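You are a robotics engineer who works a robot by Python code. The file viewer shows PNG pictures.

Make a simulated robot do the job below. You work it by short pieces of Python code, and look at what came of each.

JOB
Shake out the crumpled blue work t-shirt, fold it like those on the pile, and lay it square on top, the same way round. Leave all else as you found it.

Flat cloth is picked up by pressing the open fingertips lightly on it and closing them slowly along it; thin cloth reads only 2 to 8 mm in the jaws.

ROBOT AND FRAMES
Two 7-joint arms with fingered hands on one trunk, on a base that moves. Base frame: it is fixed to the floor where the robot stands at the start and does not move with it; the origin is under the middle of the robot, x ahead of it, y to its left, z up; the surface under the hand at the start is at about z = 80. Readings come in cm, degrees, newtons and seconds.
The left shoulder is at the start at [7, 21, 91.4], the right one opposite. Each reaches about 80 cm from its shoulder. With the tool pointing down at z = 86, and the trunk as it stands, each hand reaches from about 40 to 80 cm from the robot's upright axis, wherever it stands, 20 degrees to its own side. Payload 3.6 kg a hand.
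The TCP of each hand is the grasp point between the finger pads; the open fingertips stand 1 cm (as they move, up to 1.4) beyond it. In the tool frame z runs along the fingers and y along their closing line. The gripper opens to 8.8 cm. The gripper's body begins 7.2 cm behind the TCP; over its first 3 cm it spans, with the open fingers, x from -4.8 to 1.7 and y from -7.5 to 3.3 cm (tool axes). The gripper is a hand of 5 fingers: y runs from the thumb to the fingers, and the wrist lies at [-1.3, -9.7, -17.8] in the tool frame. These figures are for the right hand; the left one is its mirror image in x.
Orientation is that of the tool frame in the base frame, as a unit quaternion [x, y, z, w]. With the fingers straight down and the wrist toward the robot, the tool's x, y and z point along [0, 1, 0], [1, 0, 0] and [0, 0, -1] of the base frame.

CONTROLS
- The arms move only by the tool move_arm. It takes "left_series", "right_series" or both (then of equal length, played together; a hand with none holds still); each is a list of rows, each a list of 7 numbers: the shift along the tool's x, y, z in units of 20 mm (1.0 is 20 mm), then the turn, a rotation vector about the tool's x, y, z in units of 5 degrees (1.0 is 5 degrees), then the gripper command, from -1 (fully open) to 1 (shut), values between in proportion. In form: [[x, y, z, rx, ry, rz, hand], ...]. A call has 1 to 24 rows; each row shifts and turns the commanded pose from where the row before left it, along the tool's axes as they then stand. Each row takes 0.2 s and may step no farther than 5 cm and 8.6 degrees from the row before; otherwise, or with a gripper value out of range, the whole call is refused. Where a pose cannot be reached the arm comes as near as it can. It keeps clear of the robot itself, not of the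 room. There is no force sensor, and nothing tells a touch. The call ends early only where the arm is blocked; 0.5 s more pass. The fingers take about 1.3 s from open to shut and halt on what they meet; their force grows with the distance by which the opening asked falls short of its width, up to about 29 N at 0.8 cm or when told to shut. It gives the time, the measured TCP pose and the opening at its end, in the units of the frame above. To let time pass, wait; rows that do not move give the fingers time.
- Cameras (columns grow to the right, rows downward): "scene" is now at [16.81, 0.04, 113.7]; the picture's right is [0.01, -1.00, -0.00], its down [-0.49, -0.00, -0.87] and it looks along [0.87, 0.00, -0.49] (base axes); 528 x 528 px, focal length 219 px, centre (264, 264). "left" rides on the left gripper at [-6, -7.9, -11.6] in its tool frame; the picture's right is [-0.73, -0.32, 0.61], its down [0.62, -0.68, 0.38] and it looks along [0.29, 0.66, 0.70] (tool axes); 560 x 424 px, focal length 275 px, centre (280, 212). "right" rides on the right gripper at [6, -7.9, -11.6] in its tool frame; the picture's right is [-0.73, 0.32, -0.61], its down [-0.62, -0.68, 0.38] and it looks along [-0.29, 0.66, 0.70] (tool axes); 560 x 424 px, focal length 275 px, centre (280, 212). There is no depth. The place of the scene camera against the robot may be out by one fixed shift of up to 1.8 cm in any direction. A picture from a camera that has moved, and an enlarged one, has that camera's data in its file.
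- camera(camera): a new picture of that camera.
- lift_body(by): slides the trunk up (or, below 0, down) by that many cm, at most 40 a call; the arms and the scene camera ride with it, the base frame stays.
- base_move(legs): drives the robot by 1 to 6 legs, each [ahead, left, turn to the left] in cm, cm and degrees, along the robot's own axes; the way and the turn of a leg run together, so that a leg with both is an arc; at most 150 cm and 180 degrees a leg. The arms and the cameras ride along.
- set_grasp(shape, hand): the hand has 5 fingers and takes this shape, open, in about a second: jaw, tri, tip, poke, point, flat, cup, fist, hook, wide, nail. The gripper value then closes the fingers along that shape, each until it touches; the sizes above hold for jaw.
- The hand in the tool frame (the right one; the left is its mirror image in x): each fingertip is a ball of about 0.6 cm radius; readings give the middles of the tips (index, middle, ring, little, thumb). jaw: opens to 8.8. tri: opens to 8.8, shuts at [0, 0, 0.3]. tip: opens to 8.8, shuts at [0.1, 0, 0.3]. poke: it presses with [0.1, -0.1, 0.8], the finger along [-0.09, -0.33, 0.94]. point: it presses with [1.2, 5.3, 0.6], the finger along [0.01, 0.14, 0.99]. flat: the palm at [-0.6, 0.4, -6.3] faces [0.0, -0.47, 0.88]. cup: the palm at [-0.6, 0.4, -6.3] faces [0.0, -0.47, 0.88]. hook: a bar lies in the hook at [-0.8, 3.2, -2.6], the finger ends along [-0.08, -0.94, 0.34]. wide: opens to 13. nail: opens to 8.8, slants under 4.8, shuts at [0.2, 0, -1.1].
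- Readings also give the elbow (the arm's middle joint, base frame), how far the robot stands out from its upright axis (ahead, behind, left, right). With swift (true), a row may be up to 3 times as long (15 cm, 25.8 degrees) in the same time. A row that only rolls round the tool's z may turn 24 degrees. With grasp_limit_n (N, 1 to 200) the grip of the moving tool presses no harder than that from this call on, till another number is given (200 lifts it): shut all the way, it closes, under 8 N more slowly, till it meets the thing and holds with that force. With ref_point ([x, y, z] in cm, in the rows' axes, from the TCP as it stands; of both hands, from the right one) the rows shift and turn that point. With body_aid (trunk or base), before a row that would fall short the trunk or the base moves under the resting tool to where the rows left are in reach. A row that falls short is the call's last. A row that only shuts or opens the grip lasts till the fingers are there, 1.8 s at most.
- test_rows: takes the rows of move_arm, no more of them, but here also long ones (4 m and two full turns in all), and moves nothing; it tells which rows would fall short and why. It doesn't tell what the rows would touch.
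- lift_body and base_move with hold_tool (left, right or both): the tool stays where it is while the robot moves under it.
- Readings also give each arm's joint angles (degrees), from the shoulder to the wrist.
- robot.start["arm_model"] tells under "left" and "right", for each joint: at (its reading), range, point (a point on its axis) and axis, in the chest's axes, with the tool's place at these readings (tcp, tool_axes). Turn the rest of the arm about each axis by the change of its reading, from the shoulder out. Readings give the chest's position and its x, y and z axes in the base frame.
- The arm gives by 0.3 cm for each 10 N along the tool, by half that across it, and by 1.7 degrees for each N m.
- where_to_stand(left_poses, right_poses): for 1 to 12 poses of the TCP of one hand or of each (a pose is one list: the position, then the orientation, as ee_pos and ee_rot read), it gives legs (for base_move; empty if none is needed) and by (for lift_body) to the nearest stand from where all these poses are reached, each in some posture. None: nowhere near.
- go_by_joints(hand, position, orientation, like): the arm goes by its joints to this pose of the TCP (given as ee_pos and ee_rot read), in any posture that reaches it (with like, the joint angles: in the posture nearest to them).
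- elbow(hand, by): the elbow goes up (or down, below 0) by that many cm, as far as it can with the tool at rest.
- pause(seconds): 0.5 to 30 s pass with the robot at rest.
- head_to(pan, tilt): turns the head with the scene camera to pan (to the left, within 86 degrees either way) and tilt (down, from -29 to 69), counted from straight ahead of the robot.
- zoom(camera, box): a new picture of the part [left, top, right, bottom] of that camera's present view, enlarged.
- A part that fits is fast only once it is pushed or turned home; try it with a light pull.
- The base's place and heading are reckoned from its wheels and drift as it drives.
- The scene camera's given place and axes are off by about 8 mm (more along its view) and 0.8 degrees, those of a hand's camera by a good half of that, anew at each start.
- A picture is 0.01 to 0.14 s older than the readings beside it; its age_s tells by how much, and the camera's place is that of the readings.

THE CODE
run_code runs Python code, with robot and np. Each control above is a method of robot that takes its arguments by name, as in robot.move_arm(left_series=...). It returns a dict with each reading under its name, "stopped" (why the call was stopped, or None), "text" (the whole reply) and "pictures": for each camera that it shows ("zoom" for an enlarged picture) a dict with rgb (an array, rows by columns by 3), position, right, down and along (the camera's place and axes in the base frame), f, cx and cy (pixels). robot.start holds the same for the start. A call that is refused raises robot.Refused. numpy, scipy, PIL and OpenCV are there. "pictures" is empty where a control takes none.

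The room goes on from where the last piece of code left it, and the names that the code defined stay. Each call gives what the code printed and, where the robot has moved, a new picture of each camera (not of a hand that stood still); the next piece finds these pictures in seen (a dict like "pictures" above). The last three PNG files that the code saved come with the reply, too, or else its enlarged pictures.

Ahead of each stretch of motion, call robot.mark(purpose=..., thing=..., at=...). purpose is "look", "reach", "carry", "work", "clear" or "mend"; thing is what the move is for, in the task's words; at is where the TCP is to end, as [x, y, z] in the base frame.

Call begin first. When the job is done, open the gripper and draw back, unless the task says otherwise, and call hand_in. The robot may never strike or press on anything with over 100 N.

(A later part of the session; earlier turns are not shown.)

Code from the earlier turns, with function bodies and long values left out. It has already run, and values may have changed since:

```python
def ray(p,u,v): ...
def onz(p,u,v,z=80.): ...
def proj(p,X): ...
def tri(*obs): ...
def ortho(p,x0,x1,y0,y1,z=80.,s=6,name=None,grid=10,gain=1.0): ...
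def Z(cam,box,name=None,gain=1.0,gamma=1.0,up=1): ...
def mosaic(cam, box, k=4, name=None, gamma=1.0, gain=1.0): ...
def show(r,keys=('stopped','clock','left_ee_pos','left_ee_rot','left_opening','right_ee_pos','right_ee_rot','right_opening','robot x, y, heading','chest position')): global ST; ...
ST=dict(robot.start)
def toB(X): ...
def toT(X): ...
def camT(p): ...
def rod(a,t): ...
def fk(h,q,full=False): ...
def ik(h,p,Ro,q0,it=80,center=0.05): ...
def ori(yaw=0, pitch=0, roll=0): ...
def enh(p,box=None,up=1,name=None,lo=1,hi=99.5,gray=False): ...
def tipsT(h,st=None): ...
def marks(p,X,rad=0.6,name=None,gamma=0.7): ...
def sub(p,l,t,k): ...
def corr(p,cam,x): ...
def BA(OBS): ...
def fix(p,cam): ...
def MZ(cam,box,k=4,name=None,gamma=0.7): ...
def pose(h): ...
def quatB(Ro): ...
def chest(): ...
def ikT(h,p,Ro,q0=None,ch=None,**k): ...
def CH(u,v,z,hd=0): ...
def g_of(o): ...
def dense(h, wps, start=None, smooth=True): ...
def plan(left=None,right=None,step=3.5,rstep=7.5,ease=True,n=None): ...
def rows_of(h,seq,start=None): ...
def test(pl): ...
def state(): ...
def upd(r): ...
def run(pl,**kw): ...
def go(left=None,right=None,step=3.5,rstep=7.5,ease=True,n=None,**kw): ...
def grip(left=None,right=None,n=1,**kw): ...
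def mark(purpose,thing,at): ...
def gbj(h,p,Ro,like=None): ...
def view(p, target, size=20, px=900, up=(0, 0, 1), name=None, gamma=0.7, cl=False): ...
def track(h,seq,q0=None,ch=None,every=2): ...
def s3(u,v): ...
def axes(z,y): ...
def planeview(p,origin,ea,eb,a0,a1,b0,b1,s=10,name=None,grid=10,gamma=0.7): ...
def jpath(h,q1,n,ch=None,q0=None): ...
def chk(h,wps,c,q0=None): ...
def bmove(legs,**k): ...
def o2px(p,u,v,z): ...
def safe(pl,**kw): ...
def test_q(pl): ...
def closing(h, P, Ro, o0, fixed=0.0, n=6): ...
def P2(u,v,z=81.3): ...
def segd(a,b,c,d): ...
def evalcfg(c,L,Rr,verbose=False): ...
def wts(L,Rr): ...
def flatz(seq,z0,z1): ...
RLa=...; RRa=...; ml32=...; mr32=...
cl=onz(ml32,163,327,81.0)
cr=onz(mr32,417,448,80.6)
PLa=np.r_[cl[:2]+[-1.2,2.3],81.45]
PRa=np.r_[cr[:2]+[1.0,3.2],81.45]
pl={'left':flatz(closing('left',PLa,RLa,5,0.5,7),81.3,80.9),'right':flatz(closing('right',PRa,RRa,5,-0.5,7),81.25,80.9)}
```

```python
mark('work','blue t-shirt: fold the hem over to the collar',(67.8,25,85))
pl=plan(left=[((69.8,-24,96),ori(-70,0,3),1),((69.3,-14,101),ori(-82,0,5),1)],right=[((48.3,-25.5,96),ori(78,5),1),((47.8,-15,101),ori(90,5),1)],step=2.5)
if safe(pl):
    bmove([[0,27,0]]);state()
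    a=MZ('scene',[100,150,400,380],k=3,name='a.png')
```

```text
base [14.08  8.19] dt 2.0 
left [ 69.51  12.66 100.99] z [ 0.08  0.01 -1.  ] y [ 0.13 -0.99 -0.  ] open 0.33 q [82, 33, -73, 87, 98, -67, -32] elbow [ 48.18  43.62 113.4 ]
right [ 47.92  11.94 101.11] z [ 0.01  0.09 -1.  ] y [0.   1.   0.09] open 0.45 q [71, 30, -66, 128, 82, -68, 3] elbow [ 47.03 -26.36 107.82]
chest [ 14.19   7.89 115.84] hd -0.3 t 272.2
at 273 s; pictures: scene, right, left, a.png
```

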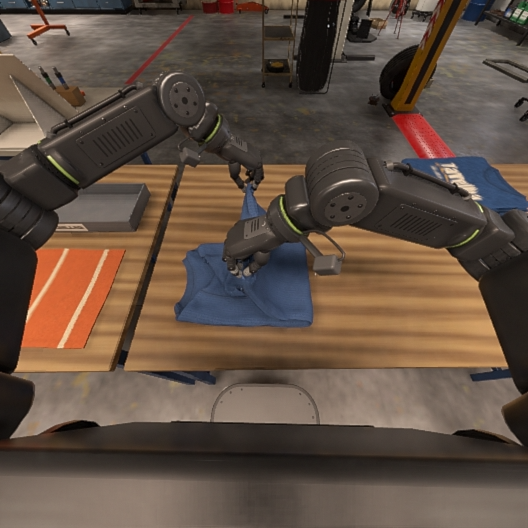

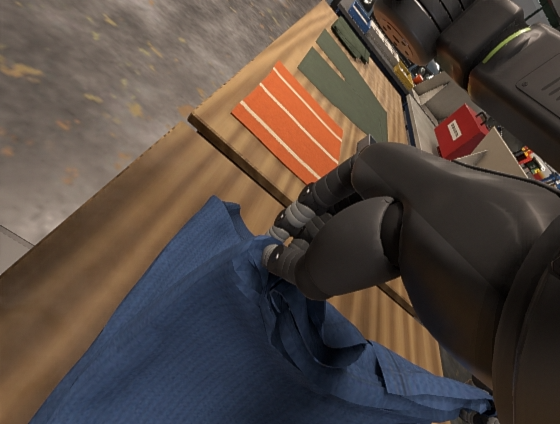

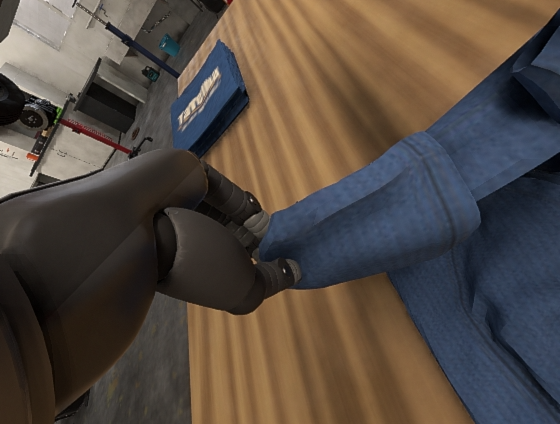

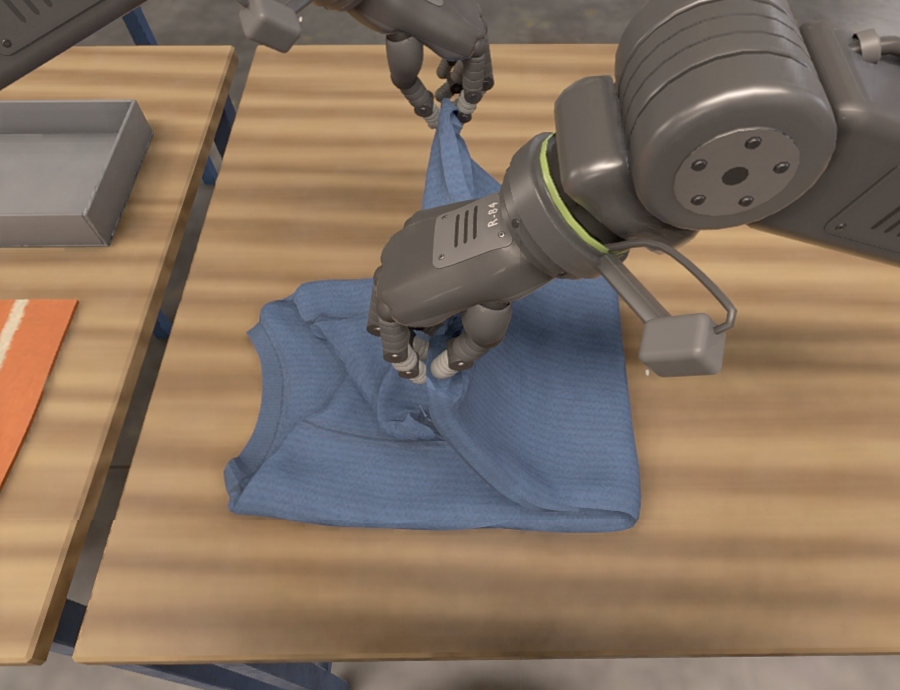

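```python
print([onz(a,*uv,81.3) for uv in[(232,512),(228,465),(248,332),(303,285),(400,527),(636,525),(615,282)]])
RLe=ori(-92,0,3);RRe=ori(98,0)
pl=plan(left=[((69,19,94),ori(-88,0,4),1),((68.3,25,85),RLe,1)],right=[((47.4,18.3,94),ori(95,3),1),((46.9,24.3,85),RRe,1)],step=2.2)
if safe(pl):
    state()
    ms33=MZ('scene',[140,190,380,360],k=4); ortho(ms33,35,80,-15,40,z=82,s=18,name='a.png',gain=1.4,grid=5)
```

```text
[array([45.43, 30.31, 81.3 ]), array([49.45, 31.5 , 81.3 ]), array([62.86, 32.51, 81.3 ]), array([68.5 , 28.15, 81.3 ]), array([44.23, 16.63, 81.3 ]), array([44.43, -2.27, 81.3 ]), array([68.98, -3.04, 81.3 ])]
left [68.34 25.38 85.03] z [ 0.05  0.   -1.  ] y [-0.03 -1.   -0.  ] open 0.33 q [64, 44, -72, 79, 104, -65, -68] elbow [ 43.09  48.51 106.05]
right [46.98 24.63 84.91] z [-0. -0. -1.] y [-0.14  0.99 -0.  ] open 0.45 q [59, 7, -84, 102, 64, -60, -7] elbow [ 47.3  -14.3  100.44]
chest [ 14.32   8.38 115.99] hd -0.3 t 275.8
at 276 s; pictures: scene, right, left, a.png
```

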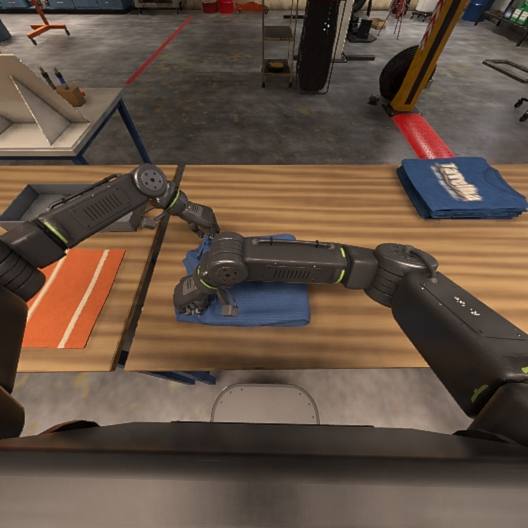

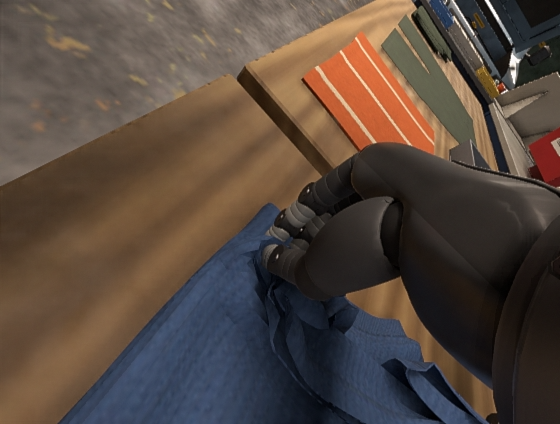

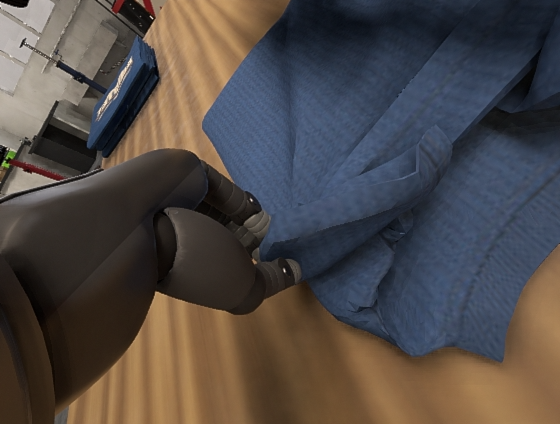

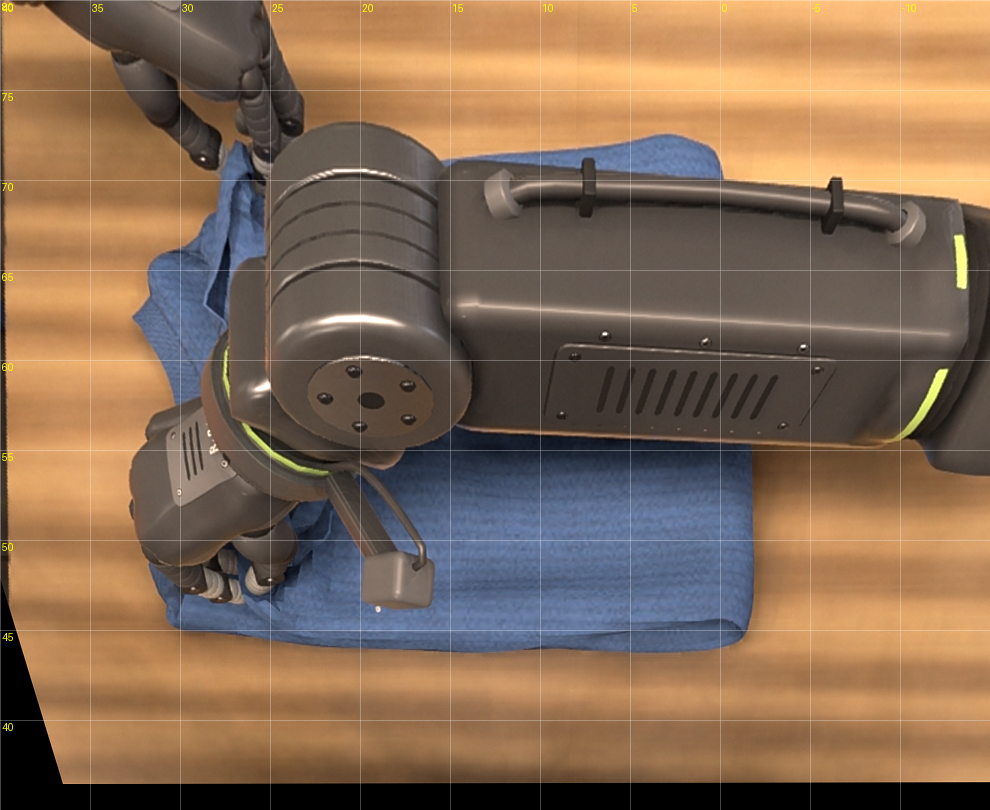

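```python
state()
for c in ['scene','left','right']:
    r=robot.camera(camera=c); p=fix(r['pictures'][c],c); globals()['P_'+c]=p
ortho(P_scene,35,80,-12,42,z=81.5,s=16,name='o.png')
enh(P_left,name='l.png'); enh(P_right,name='r.png')
import inspect
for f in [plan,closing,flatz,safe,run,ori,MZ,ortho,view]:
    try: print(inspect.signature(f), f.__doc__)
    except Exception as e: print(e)
print(tipsT('left')); print(tipsT('right'))
```

```text
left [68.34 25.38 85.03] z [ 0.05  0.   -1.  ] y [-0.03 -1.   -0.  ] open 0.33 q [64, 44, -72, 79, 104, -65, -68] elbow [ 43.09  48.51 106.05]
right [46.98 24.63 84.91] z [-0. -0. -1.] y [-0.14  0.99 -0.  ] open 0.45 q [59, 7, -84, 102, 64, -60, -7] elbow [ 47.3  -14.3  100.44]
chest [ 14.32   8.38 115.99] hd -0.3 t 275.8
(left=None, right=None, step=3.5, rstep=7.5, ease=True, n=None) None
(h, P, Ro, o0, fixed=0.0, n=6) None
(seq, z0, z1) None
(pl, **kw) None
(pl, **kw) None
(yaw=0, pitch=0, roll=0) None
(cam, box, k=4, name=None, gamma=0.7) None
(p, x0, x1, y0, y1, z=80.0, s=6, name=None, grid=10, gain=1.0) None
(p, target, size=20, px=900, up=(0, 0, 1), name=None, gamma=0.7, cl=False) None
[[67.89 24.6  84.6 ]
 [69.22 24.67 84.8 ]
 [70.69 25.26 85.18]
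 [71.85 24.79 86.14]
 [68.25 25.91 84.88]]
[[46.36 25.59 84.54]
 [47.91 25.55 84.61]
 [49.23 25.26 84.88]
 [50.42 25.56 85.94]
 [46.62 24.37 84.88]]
at 276 s; pictures: o.png, l.png, r.png
```

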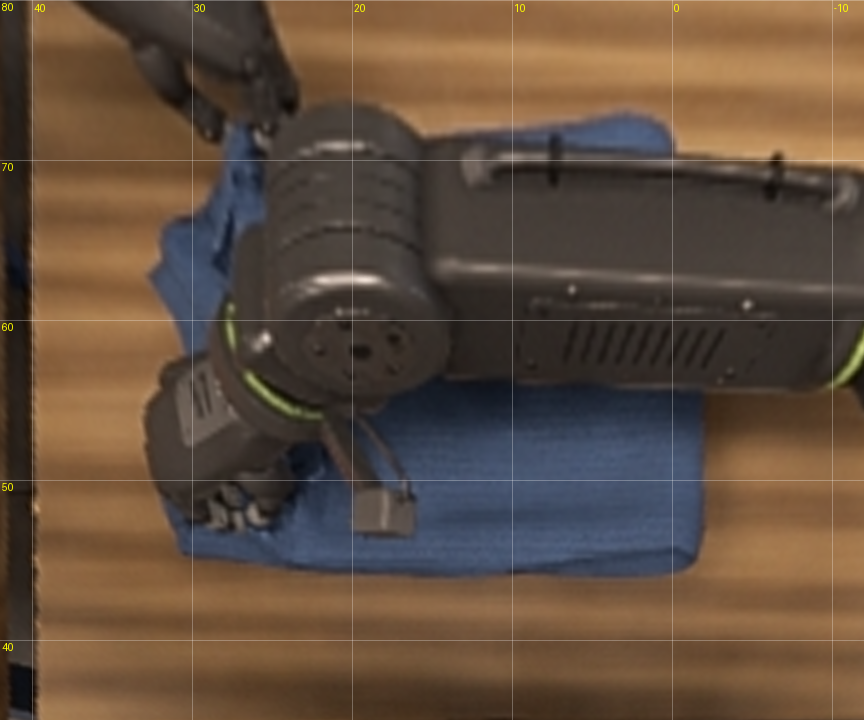

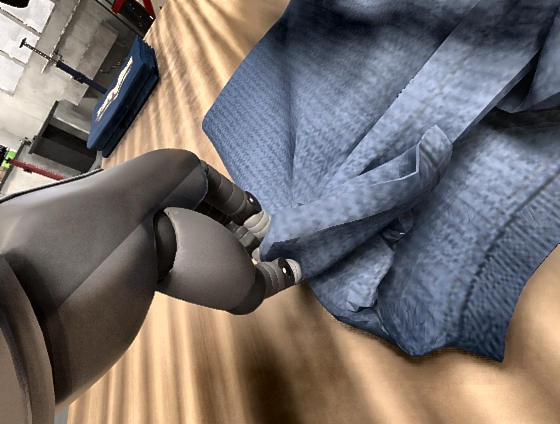

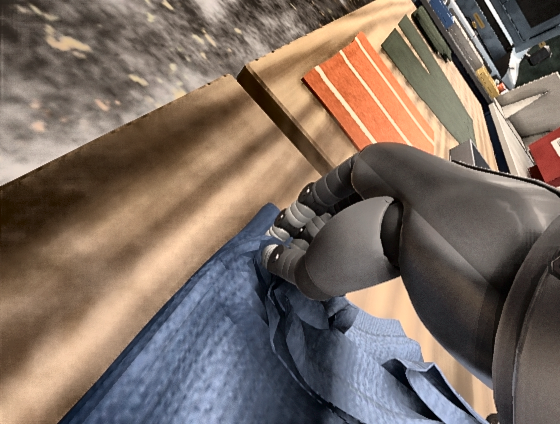

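```python
a=MZ('left',[200,60,560,400],k=3,name='l.png')
b=MZ('right',[160,160,500,424],k=3,name='r.png')
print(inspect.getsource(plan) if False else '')
```

```text
at 276 s; pictures: l.png, r.png
```

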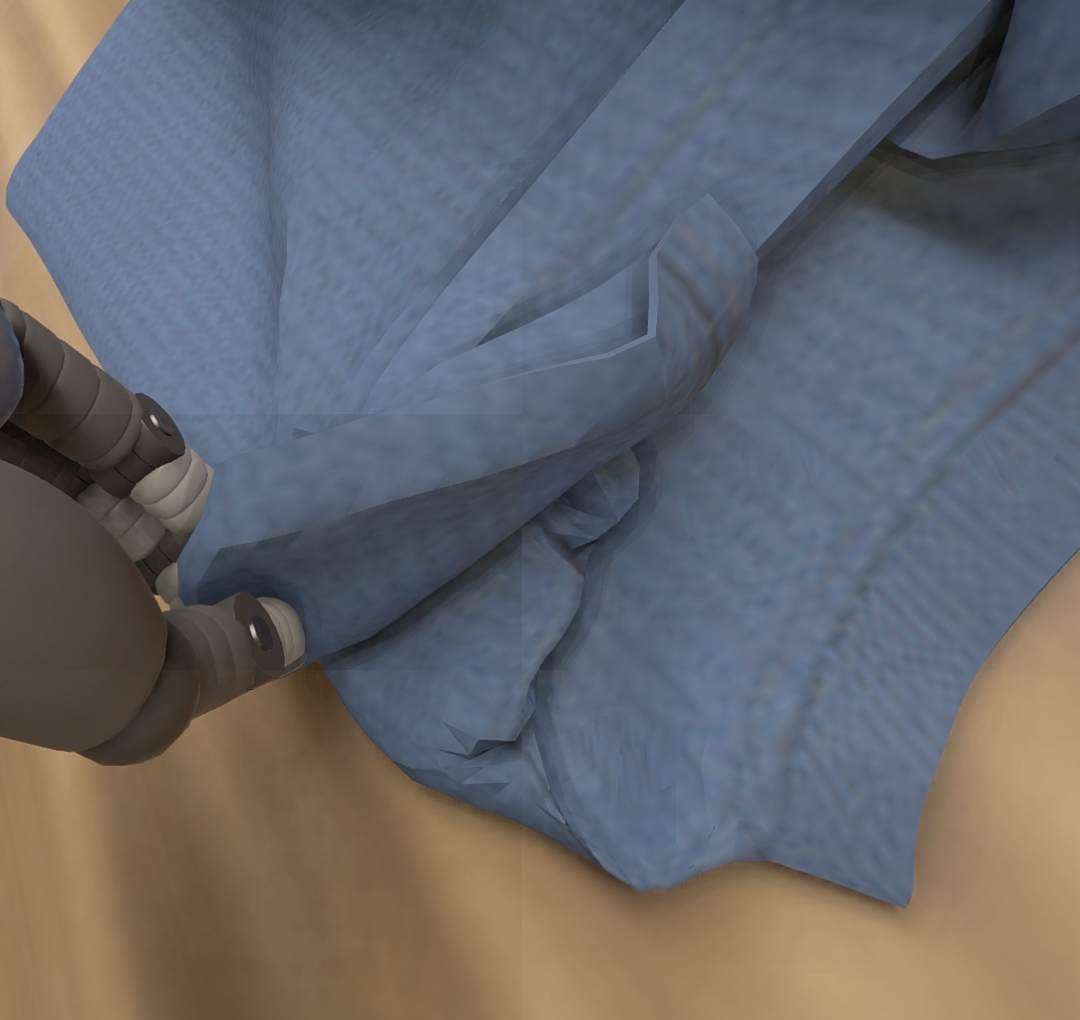

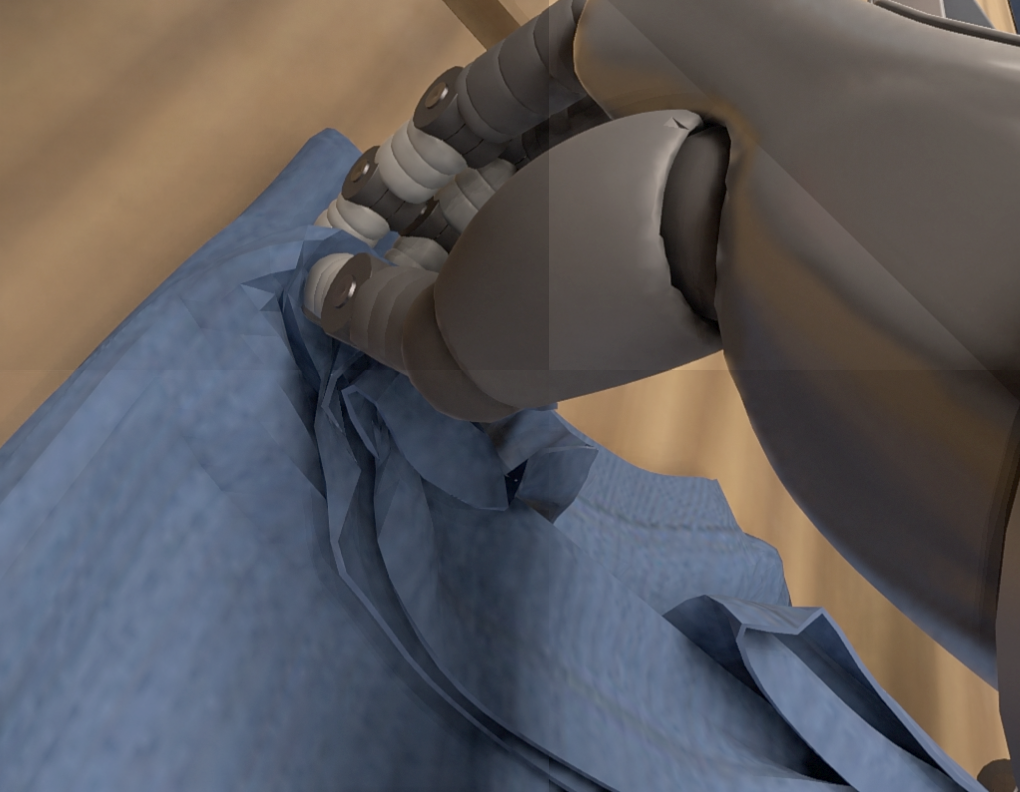

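```python
ortho(b,40,75,8,38,z=82.7,s=28,name='r.png',gain=1.4,grid=5)
ortho(a,45,78,8,38,z=82.7,s=28,name='l.png',gain=1.4,grid=5)
```

```text
at 276 s; pictures: r.png, l.png
```

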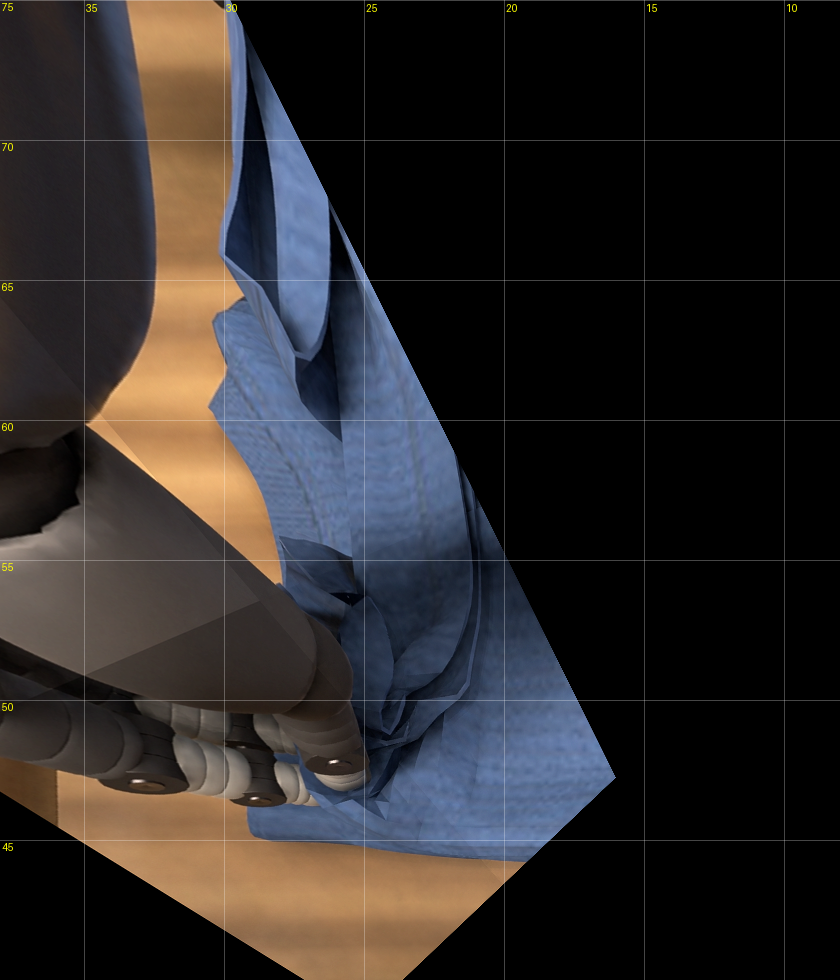

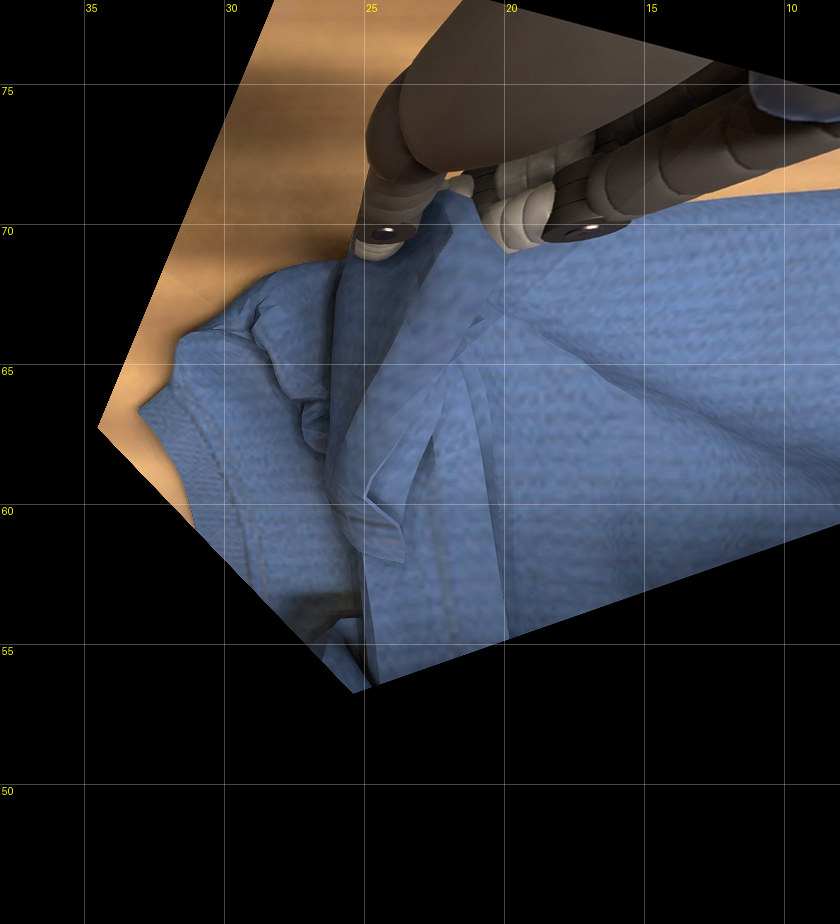

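```python
RL=pose('left')[1]; RR=pose('right')[1]
print(pose('left')[0],pose('right')[0], g_of(3.0))
g3=g_of(3.2)
def seqs(u,v,R):
    return [((u,v,84.4),R,1),((u,v+0.1,84.0),R,1),((u,v+0.8,84.0),R,g_of(1.8)),((u,v+1.5,83.95),R,g3),((u,v+2.5,83.9),R,g3),((u,v+3.7,83.9),R,g3),((u,v+4.9,83.9),R,g3),((u,v+6.1,83.9),R,g3),((u,v+7.1,84.2),R,g3),((u,v+7.7,85.5),R,g3),((u,v+7.7,88),R,g3),((u,v+7.0,91),R,g3),((u,v+6.5,92),R,g3)]
pl={'left':[(np.array(p,float),R,g) for p,R,g in seqs(68.2,25.3,RL)],'right':[(np.array(p,float),R,g) for p,R,g in seqs(47.0,24.6,RR)]}
print(test(pl))
```

```text
[68.34 25.38 85.03] [46.98 24.63 84.91] 0.31818181818181823
test: 13 rows; every row is in reach
left fingertips at the last pose, as now bent (base frame): [[60.9, 43.0, 91.5], [62.2, 43.3, 91.7], [63.4, 44.1, 92.1], [64.7, 44.0, 93.1], [61.0, 44.3, 91.8]]
right fingertips at the last pose, as now bent (base frame): [[39.5, 39.8, 91.6], [41.0, 40.1, 91.7], [42.4, 40.1, 92.0], [43.4, 40.7, 93.0], [40.1, 38.8, 92.0]]
{'stopped': None, 'text': 'every row is in reach\nleft fingertips at the last pose, as now bent (base frame): [[60.9, 43.0, 91.5], [62.2, 43.3, 91.7], [63.4, 44.1, 92.1], [64.7, 44.0, 93.1], [61.0, 44.3, 91.8]]\nright fingertips at the last pose, as now bent (base frame): [[39.5, 39.8, 91.6], [41.0, 40.1, 91.7], [42.4, 40.1, 92.0], [43.4, 40.7, 93.0], [40.1, 38.8, 92.0]]', 'every row is in reach': '', 'left fingertips at the last pose, as now bent (base frame)': [[60.9, 43.0, 91.5], [62.2, 43.3, 91.7], [63.4, 44.1, 92.1], [64.7, 44.0, 93.1], [61.0, 44.3, 91.8]], 'right fingertips at the last pose, as now bent (base frame)': [[39.5, 39.8, 91.6], [41.0, 40.1, 91.7], [42.4, 40.1, 92.0], [43.4, 40.7, 93.0], [40.1, 38.8, 92.0]], 'pictures': {}}
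at 276 s; pictures: scene
```

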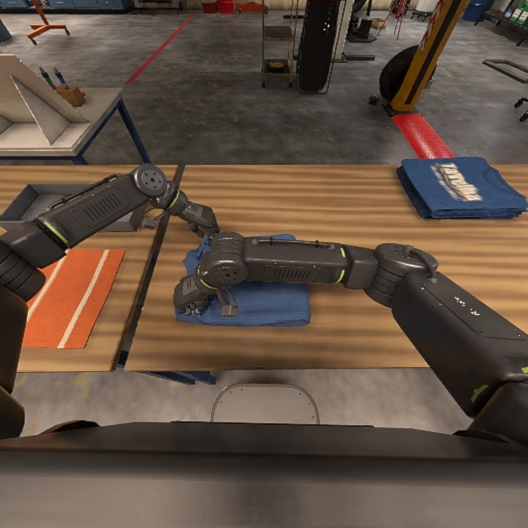

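```python
mark('clear','hem of the blue t-shirt',(47,31,92))
run(pl); state()
for c in ['scene','left','right']:
    r=robot.camera(camera=c); p=fix(r['pictures'][c],c); globals()['P_'+c]=p
ortho(P_right,38,78,2,40,z=82.5,s=22,name='r.png',gain=1.4,grid=5)
ortho(P_left,38,78,2,40,z=82.5,s=22,name='l.png',gain=1.4,grid=5)
```

```text
left [68.22 31.78 91.99] z [ 0.05 -0.   -1.  ] y [-0.04 -1.    0.  ] open 3.38 q [72, 53, -74, 80, 113, -73, -71] elbow [ 40.93  51.87 110.67]
right [46.82 31.01 92.03] z [-0. -0. -1.] y [-0.14  0.99 -0.  ] open 3.44 q [74, -4, -87, 94, 75, -58, 0] elbow [ 50.11  -8.16 108.16]
chest [ 14.28   8.29 115.85] hd -0.3 t 279.3
at 279 s; pictures: scene, right, left, r.png, l.png
```

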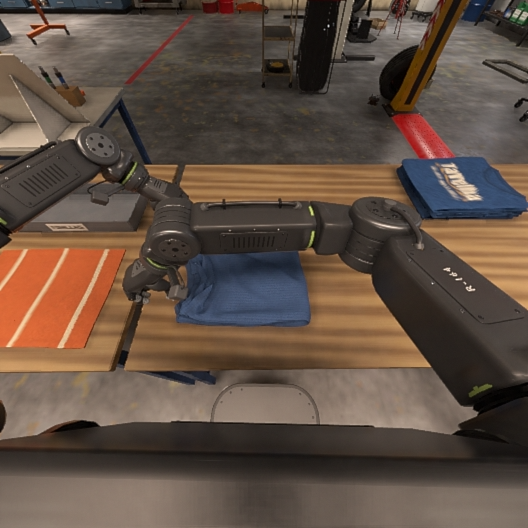

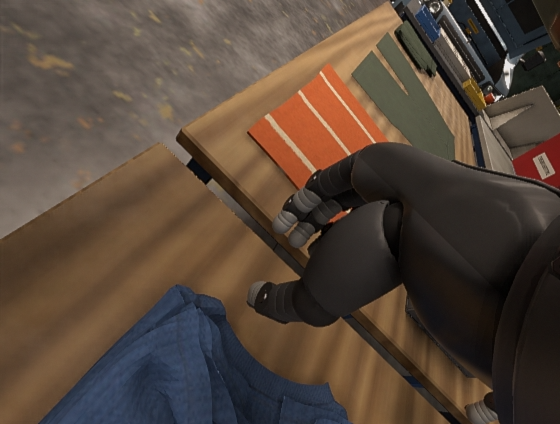

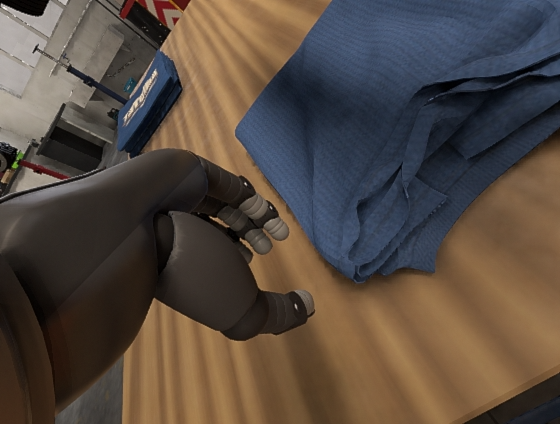

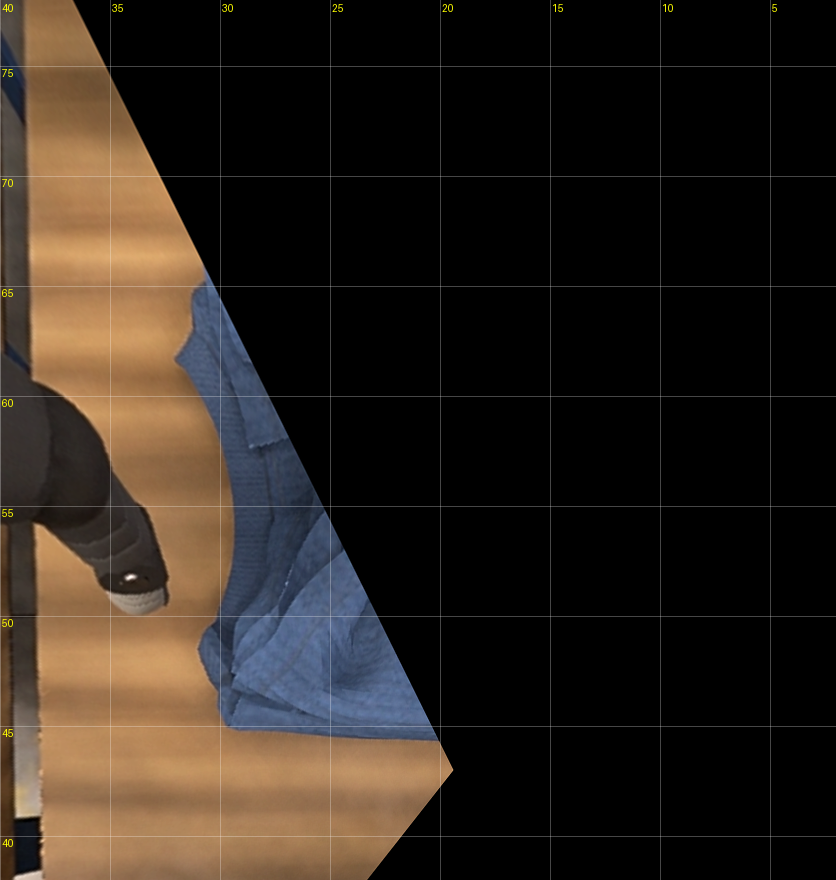

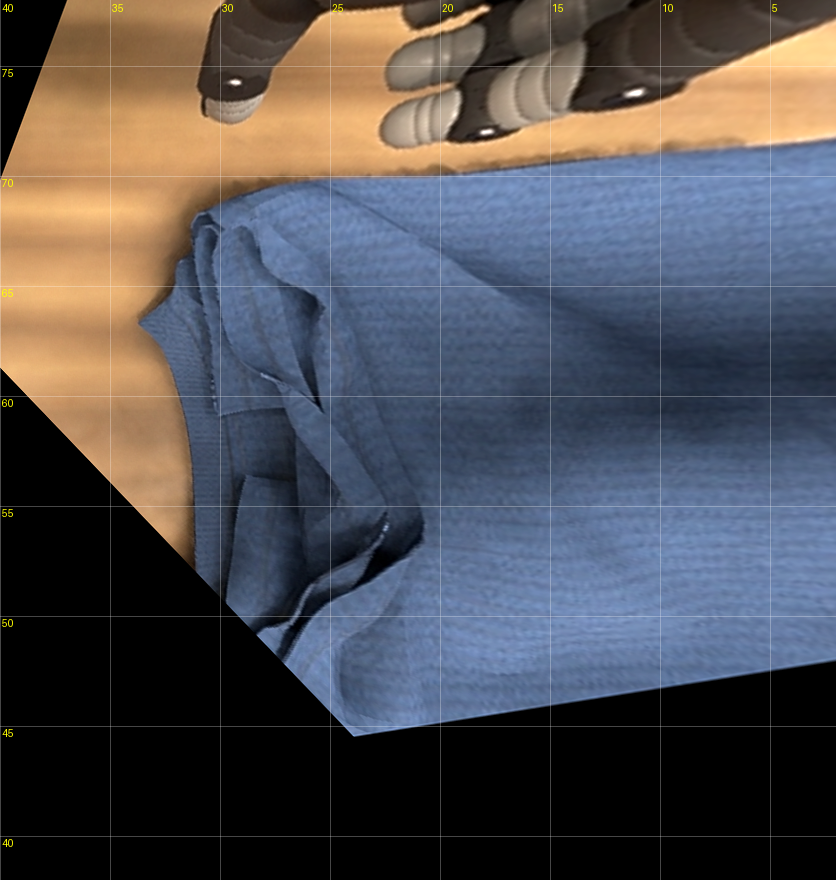

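```python
a=MZ('left',[300,0,560,300],k=4,name='l.png')
b=MZ('right',[100,260,380,424],k=4,name='r.png')
s=MZ('scene',[165,235,325,335],k=6,name='s.png')
```

```text
at 279 s; pictures: l.png, r.png, s.png
```

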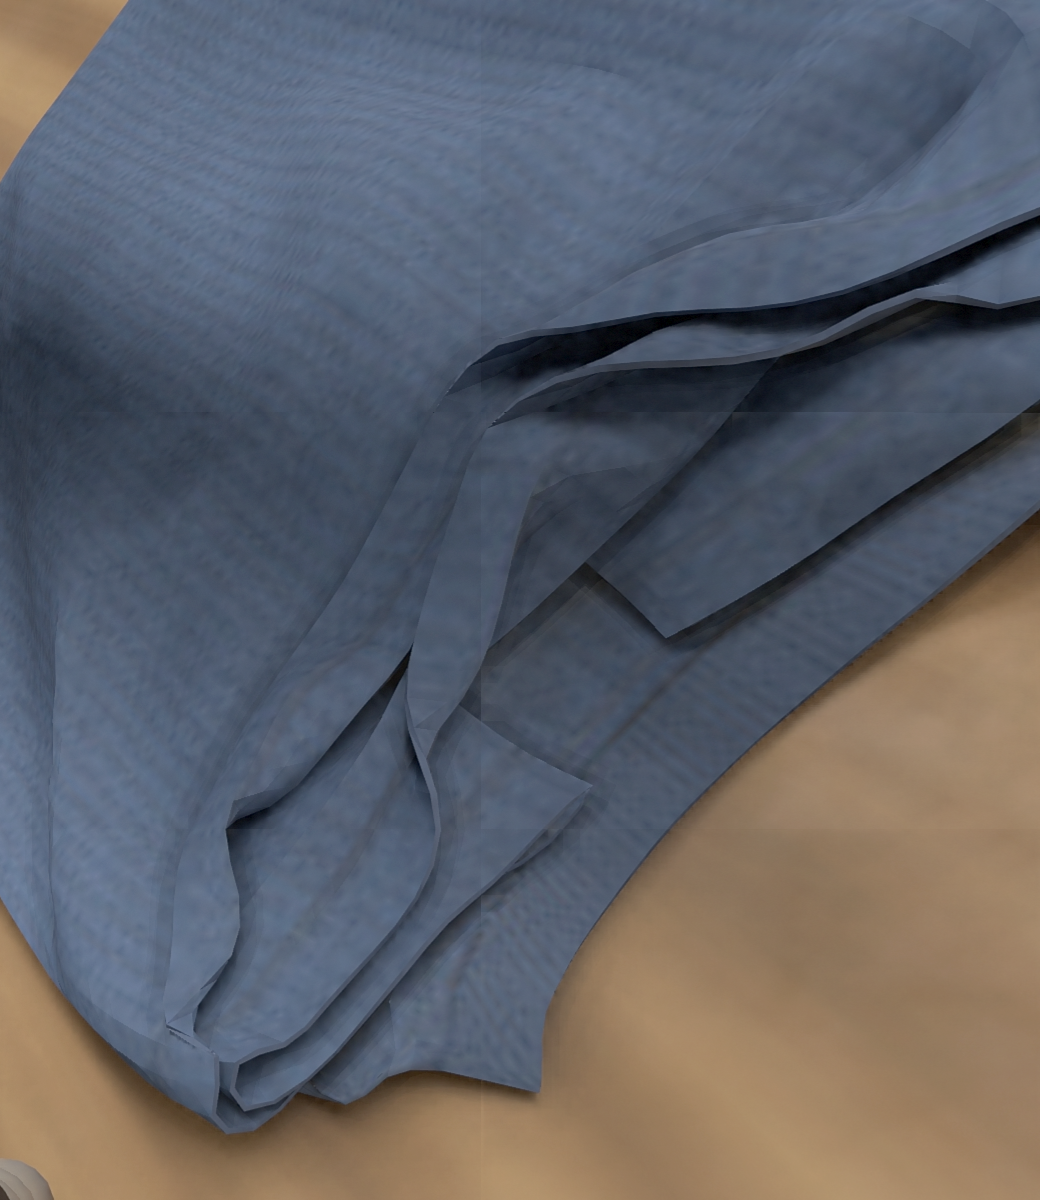

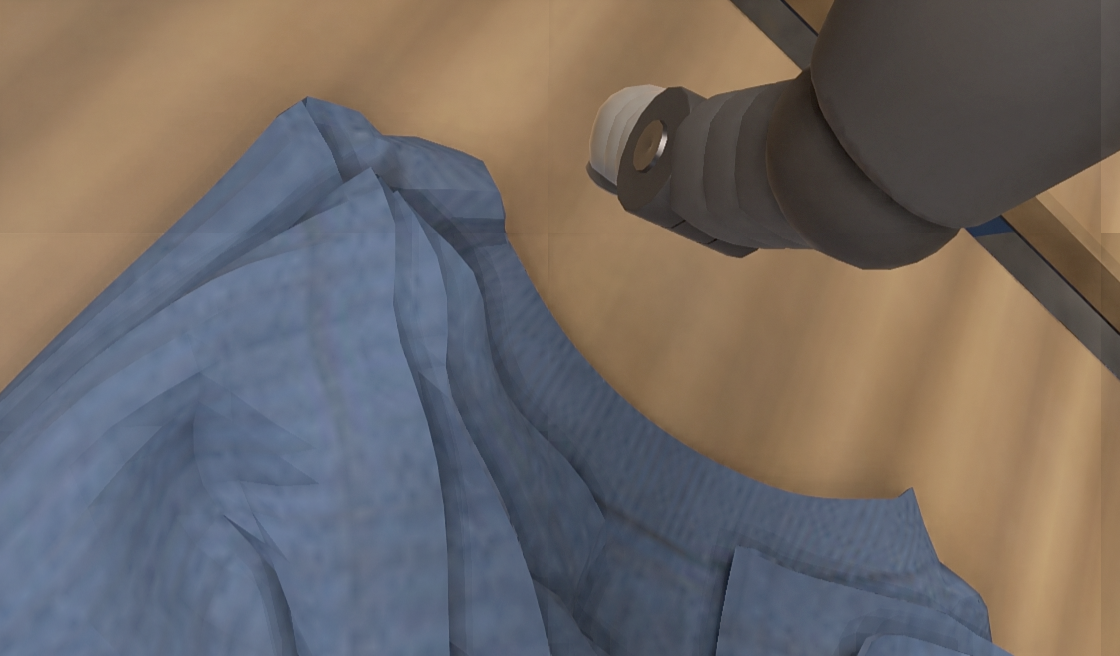

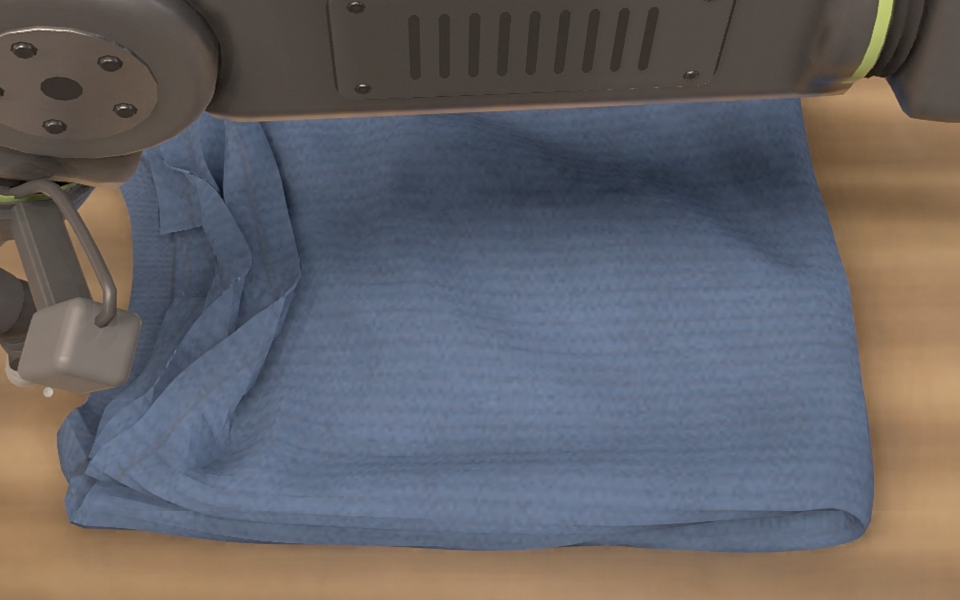

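```python
print('peak',tri((s,298,280),(a,447,395)))
print('peak2',tri((s,247,272),(a,488,427)))
print('far flap corner',tri((s,160,233),(a,592,790)),tri((b,737,547),(a,592,790)))
print('near hem corner',tri((s,88,473),(b,375,170)))
print('near shoulder',tri((s,70,522),(b,306,98)))
print('far neck',tri((a,540,1092),(b,912,489)))
ortho(s,40,72,-6,36,z=82.3,s=22,name='s.png',gain=1.4,grid=5)
ortho(a,44,74,12,36,z=82.3,s=32,name='l.png',gain=1.4,grid=5)
```

```text
peak (array([55.01, 22.11, 83.67]), [0.19, 0.19])
peak2 (array([55.23, 24.1 , 84.23]), [0.35, 0.35])
far flap corner (array([58.83, 29.5 , 80.87]), [0.11, 0.11]) (array([58.94, 29.24, 80.67]), [0.09, 0.09])
near hem corner (array([46.98, 29.96, 81.74]), [0.18, 0.18])
near shoulder (array([45.08, 30.35, 81.31]), [0.25, 0.25])
far neck (array([63.48, 33.09, 80.45]), [0.08, 0.08])
at 279 s; pictures: s.png, l.png
```

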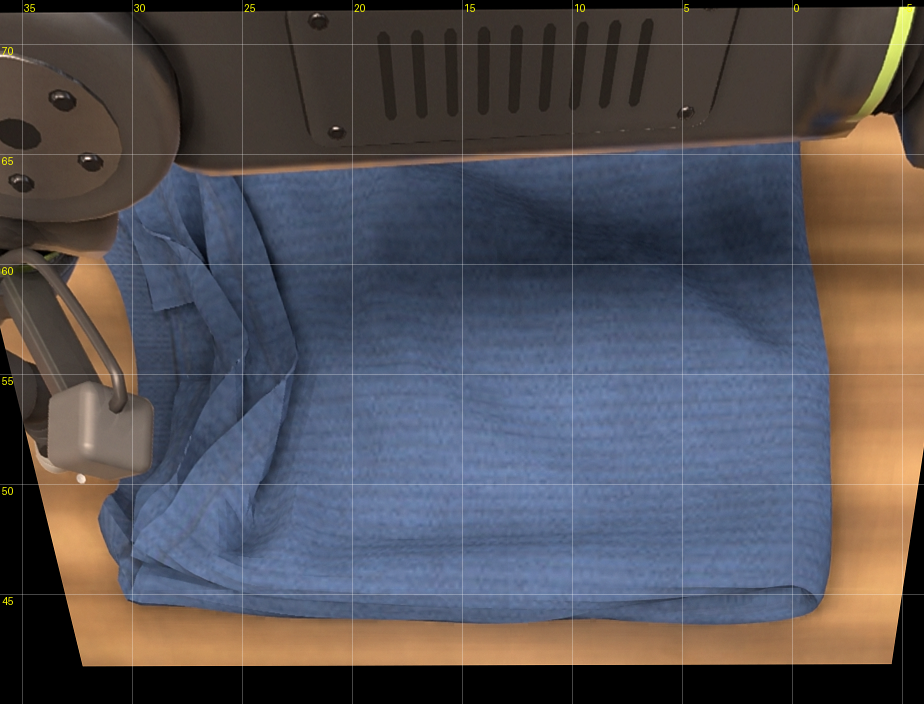

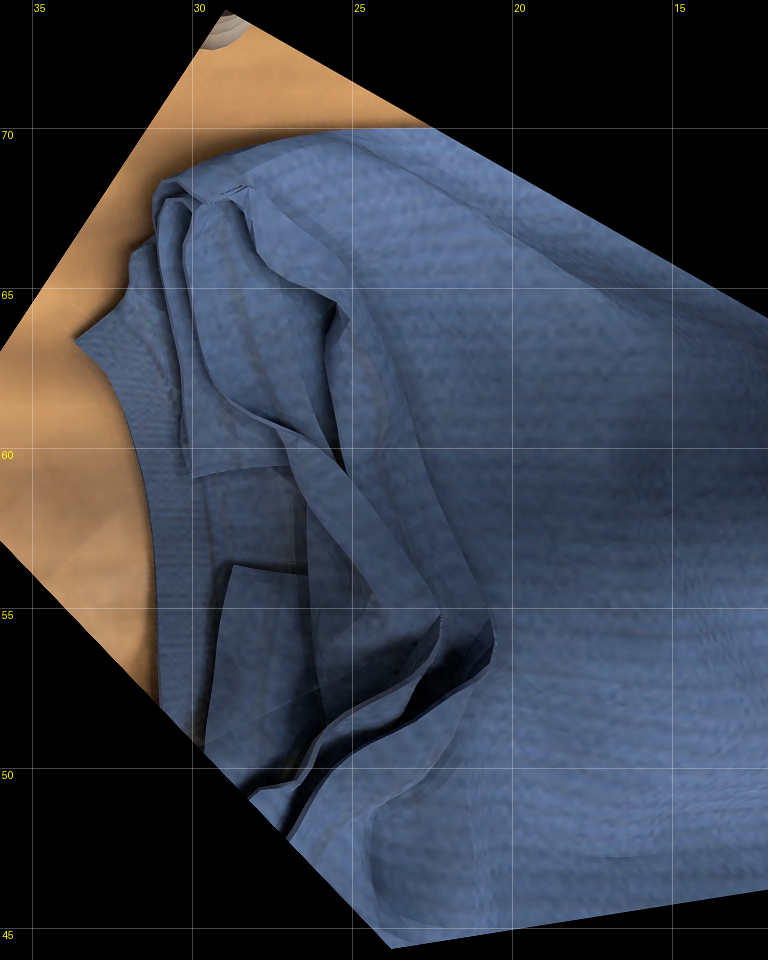

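```python
print([j['range'] for j in robot.start['arm_model']['left']['joints']] if 'joints' in robot.start['arm_model']['left'] else robot.start['arm_model']['left'].keys())
print(ori(-120,12,0).as_matrix() if hasattr(ori(0),'as_matrix') else ori(-120,12,0))
c=CH(14.3,8.3,116,0)
print(chk('left',[((67,28,81.3),ori(y,12,0)) for y in (-90,-105,-120,-135)],c))
print(chk('right',[((46.5,28,81.3),ori(y,-12,0)) for y in (90,105,120,135)],c))
```

```text
dict_keys(['at', 'range', 'point', 'axis', 'slides', 'tcp', 'tool_axes'])
[[ 0.87 -0.49 -0.1 ]
 [-0.5  -0.85 -0.18]
 [ 0.    0.21 -0.98]]
l (67, 28, 81.3) [ 54.  45. -67.  70. 118. -66. -84.] 0.0 0.0
l (67, 28, 81.3) [ 63.  39. -77.  58. 125. -78. -99.] 0.0 0.0
l (67, 28, 81.3) [  84.   27. -128.   45.  164.  -81. -126.] 0.1 0.5
l (67, 28, 81.3) [  88.   24. -137.   49.  164.  -81. -135.] 1.1 5.6
None
r (46.5, 28, 81.3) [ 69.  -6. -99.  90.  65. -59.  10.] 0.0 0.0
r (46.5, 28, 81.3) [ 70.  -7. -98.  86.  75. -59. -11.] 0.0 0.0
r (46.5, 28, 81.3) [ 70.  -9. -98.  81.  84. -60. -32.] 0.0 0.0
r (46.5, 28, 81.3) [ 71. -11. -99.  76.  93. -64. -51.] 0.0 0.0
None
at 279 s; pictures: none, as the robot has not moved
```

```python
print(robot.start['arm_model']['left']['range']);print(robot.start['arm_model']['right']['range'])
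for c in [(14.3,8.3,116,0),(20,12,116,0),(22,16,114,-10),(24,20,114,-15),(24,20,110,-20),(26,24,112,-25)]:
    print(c)
    chk('left',[((67,28,81.3),ori(y,12,0)) for y in (-105,-120,-135)],CH(*c))
    chk('right',[((46.5,28,81.3),ori(y,-12,0)) for y in (105,120,135)],CH(*c))
```

```text
[[-66.0, 170.0], [-23.0, 147.0], [-147.0, 147.0], [2.0, 144.0], [-164.0, 164.0], [-81.0, 81.0], [-172.0, 172.0]]
[[-66.0, 170.0], [-23.0, 147.0], [-147.0, 147.0], [2.0, 144.0], [-164.0, 164.0], [-81.0, 81.0], [-172.0, 172.0]]
(14.3, 8.3, 116, 0)
l (67, 28, 81.3) [  63.   39.  -78.   58.  126.  -78. -100.] 0.0 0.0
l (67, 28, 81.3) [  84.   27. -128.   45.  164.  -81. -126.] 0.1 0.5
l (67, 28, 81.3) [  88.   24. -137.   49.  164.  -81. -135.] 1.1 5.6
r (46.5, 28, 81.3) [ 69.  -7. -98.  86.  75. -59. -11.] 0.0 0.0
r (46.5, 28, 81.3) [ 70.  -9. -98.  81.  84. -60. -32.] 0.0 0.0
r (46.5, 28, 81.3) [ 71. -11. -99.  76.  93. -64. -51.] 0.0 0.0
(20, 12, 116, 0)
l (67, 28, 81.3) [ 57.  47. -75.  81. 120. -68. -88.] 0.0 0.0
l (67, 28, 81.3) [  66.   41.  -86.   71.  127.  -77. -102.] 0.0 0.0
l (67, 28, 81.3) [  81.   32. -114.   63.  144.  -81. -121.] 0.0 0.0
r (46.5, 28, 81.3) [  70.   -1. -102.  103.   67.  -59.    3.] 0.0 0.0
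r (46.5, 28, 81.3) [  71.   -3. -102.   99.   76.  -59.  -17.] 0.0 0.0
r (46.5, 28, 81.3) [  72.   -5. -102.   95.   86.  -60.  -37.] 0.0 0.0
(22, 16, 114, -10)
l (67, 28, 81.3) [ 48.  62. -67.  99. 118. -59. -78.] 0.0 0.0
l (67, 28, 81.3) [ 57.  57. -76.  92. 123. -71. -91.] 0.0 0.0
l (67, 28, 81.3) [  69.   51.  -91.   85.  129.  -78. -104.] 0.0 0.0
r (46.5, 28, 81.3) [  73.   -4. -104.  108.   70.  -59.    1.] 0.0 0.0
r (46.5, 28, 81.3) [  74.   -6. -103.  105.   80.  -59.  -19.] 0.0 0.0
r (46.5, 28, 81.3) [  75.   -8. -104.  101.   89.  -61.  -38.] 0.0 0.0
(24, 20, 114, -15)
l (67, 28, 81.3) [ 44.  67. -67. 109. 115. -51. -72.] 0.0 0.0
l (67, 28, 81.3) [ 49.  62. -69. 101. 118. -65. -83.] 0.0 0.0
l (67, 28, 81.3) [ 61.  57. -83.  95. 124. -73. -96.] 0.0 0.0
r (46.5, 28, 81.3) [  74.   -2. -105.  115.   69.  -59.    1.] 0.0 0.0
r (46.5, 28, 81.3) [  75.   -4. -105.  112.   79.  -59.  -19.] 0.0 0.0
r (46.5, 28, 81.3) [  76.   -6. -106.  108.   88.  -61.  -38.] 0.0 0.0
(24, 20, 110, -20)
l (67, 28, 81.3) [ 45.  78. -66. 116. 121. -49. -71.] 0.0 0.0
l (67, 28, 81.3) [ 47.  72. -64. 109. 122. -64. -81.] 0.0 0.0
l (67, 28, 81.3) [ 60.  67. -77. 103. 126. -74. -92.] 0.0 0.0
r (46.5, 28, 81.3) [  81.   -7. -103.  115.   78.  -58.   -1.] 0.0 0.0
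r (46.5, 28, 81.3) [  82.   -9. -103.  111.   87.  -59.  -21.] 0.0 0.0
r (46.5, 28, 81.3) [  83.  -11. -103.  107.   96.  -61.  -40.] 0.0 0.0
(26, 24, 112, -25)
l (67, 28, 81.3) [ 42.  81. -70. 122. 115. -38. -66.] 0.0 0.0
l (67, 28, 81.3) [ 39.  74. -62. 115. 119. -55. -77.] 0.0 0.0
l (67, 28, 81.3) [ 48.  69. -68. 109. 121. -68. -87.] 0.0 0.0
r (46.5, 28, 81.3) [  78.   -4. -106.  120.   74.  -59.   -4.] 0.0 0.0
r (46.5, 28, 81.3) [  79.   -6. -106.  116.   84.  -59.  -24.] 0.0 0.0
r (46.5, 28, 81.3) [  80.   -8. -106.  113.   92.  -61.  -42.] 0.0 0.0
at 279 s; pictures: none, as the robot has not moved
```

```python
z=MZ('scene',[120,340,340,430],k=5,name='s.png',gamma=0.55)
ortho(z,-10,70,-30,70,z=0,s=9,name='o.png',gain=1.8,grid=10)
```

```text
at 279 s; pictures: s.png, o.png
```

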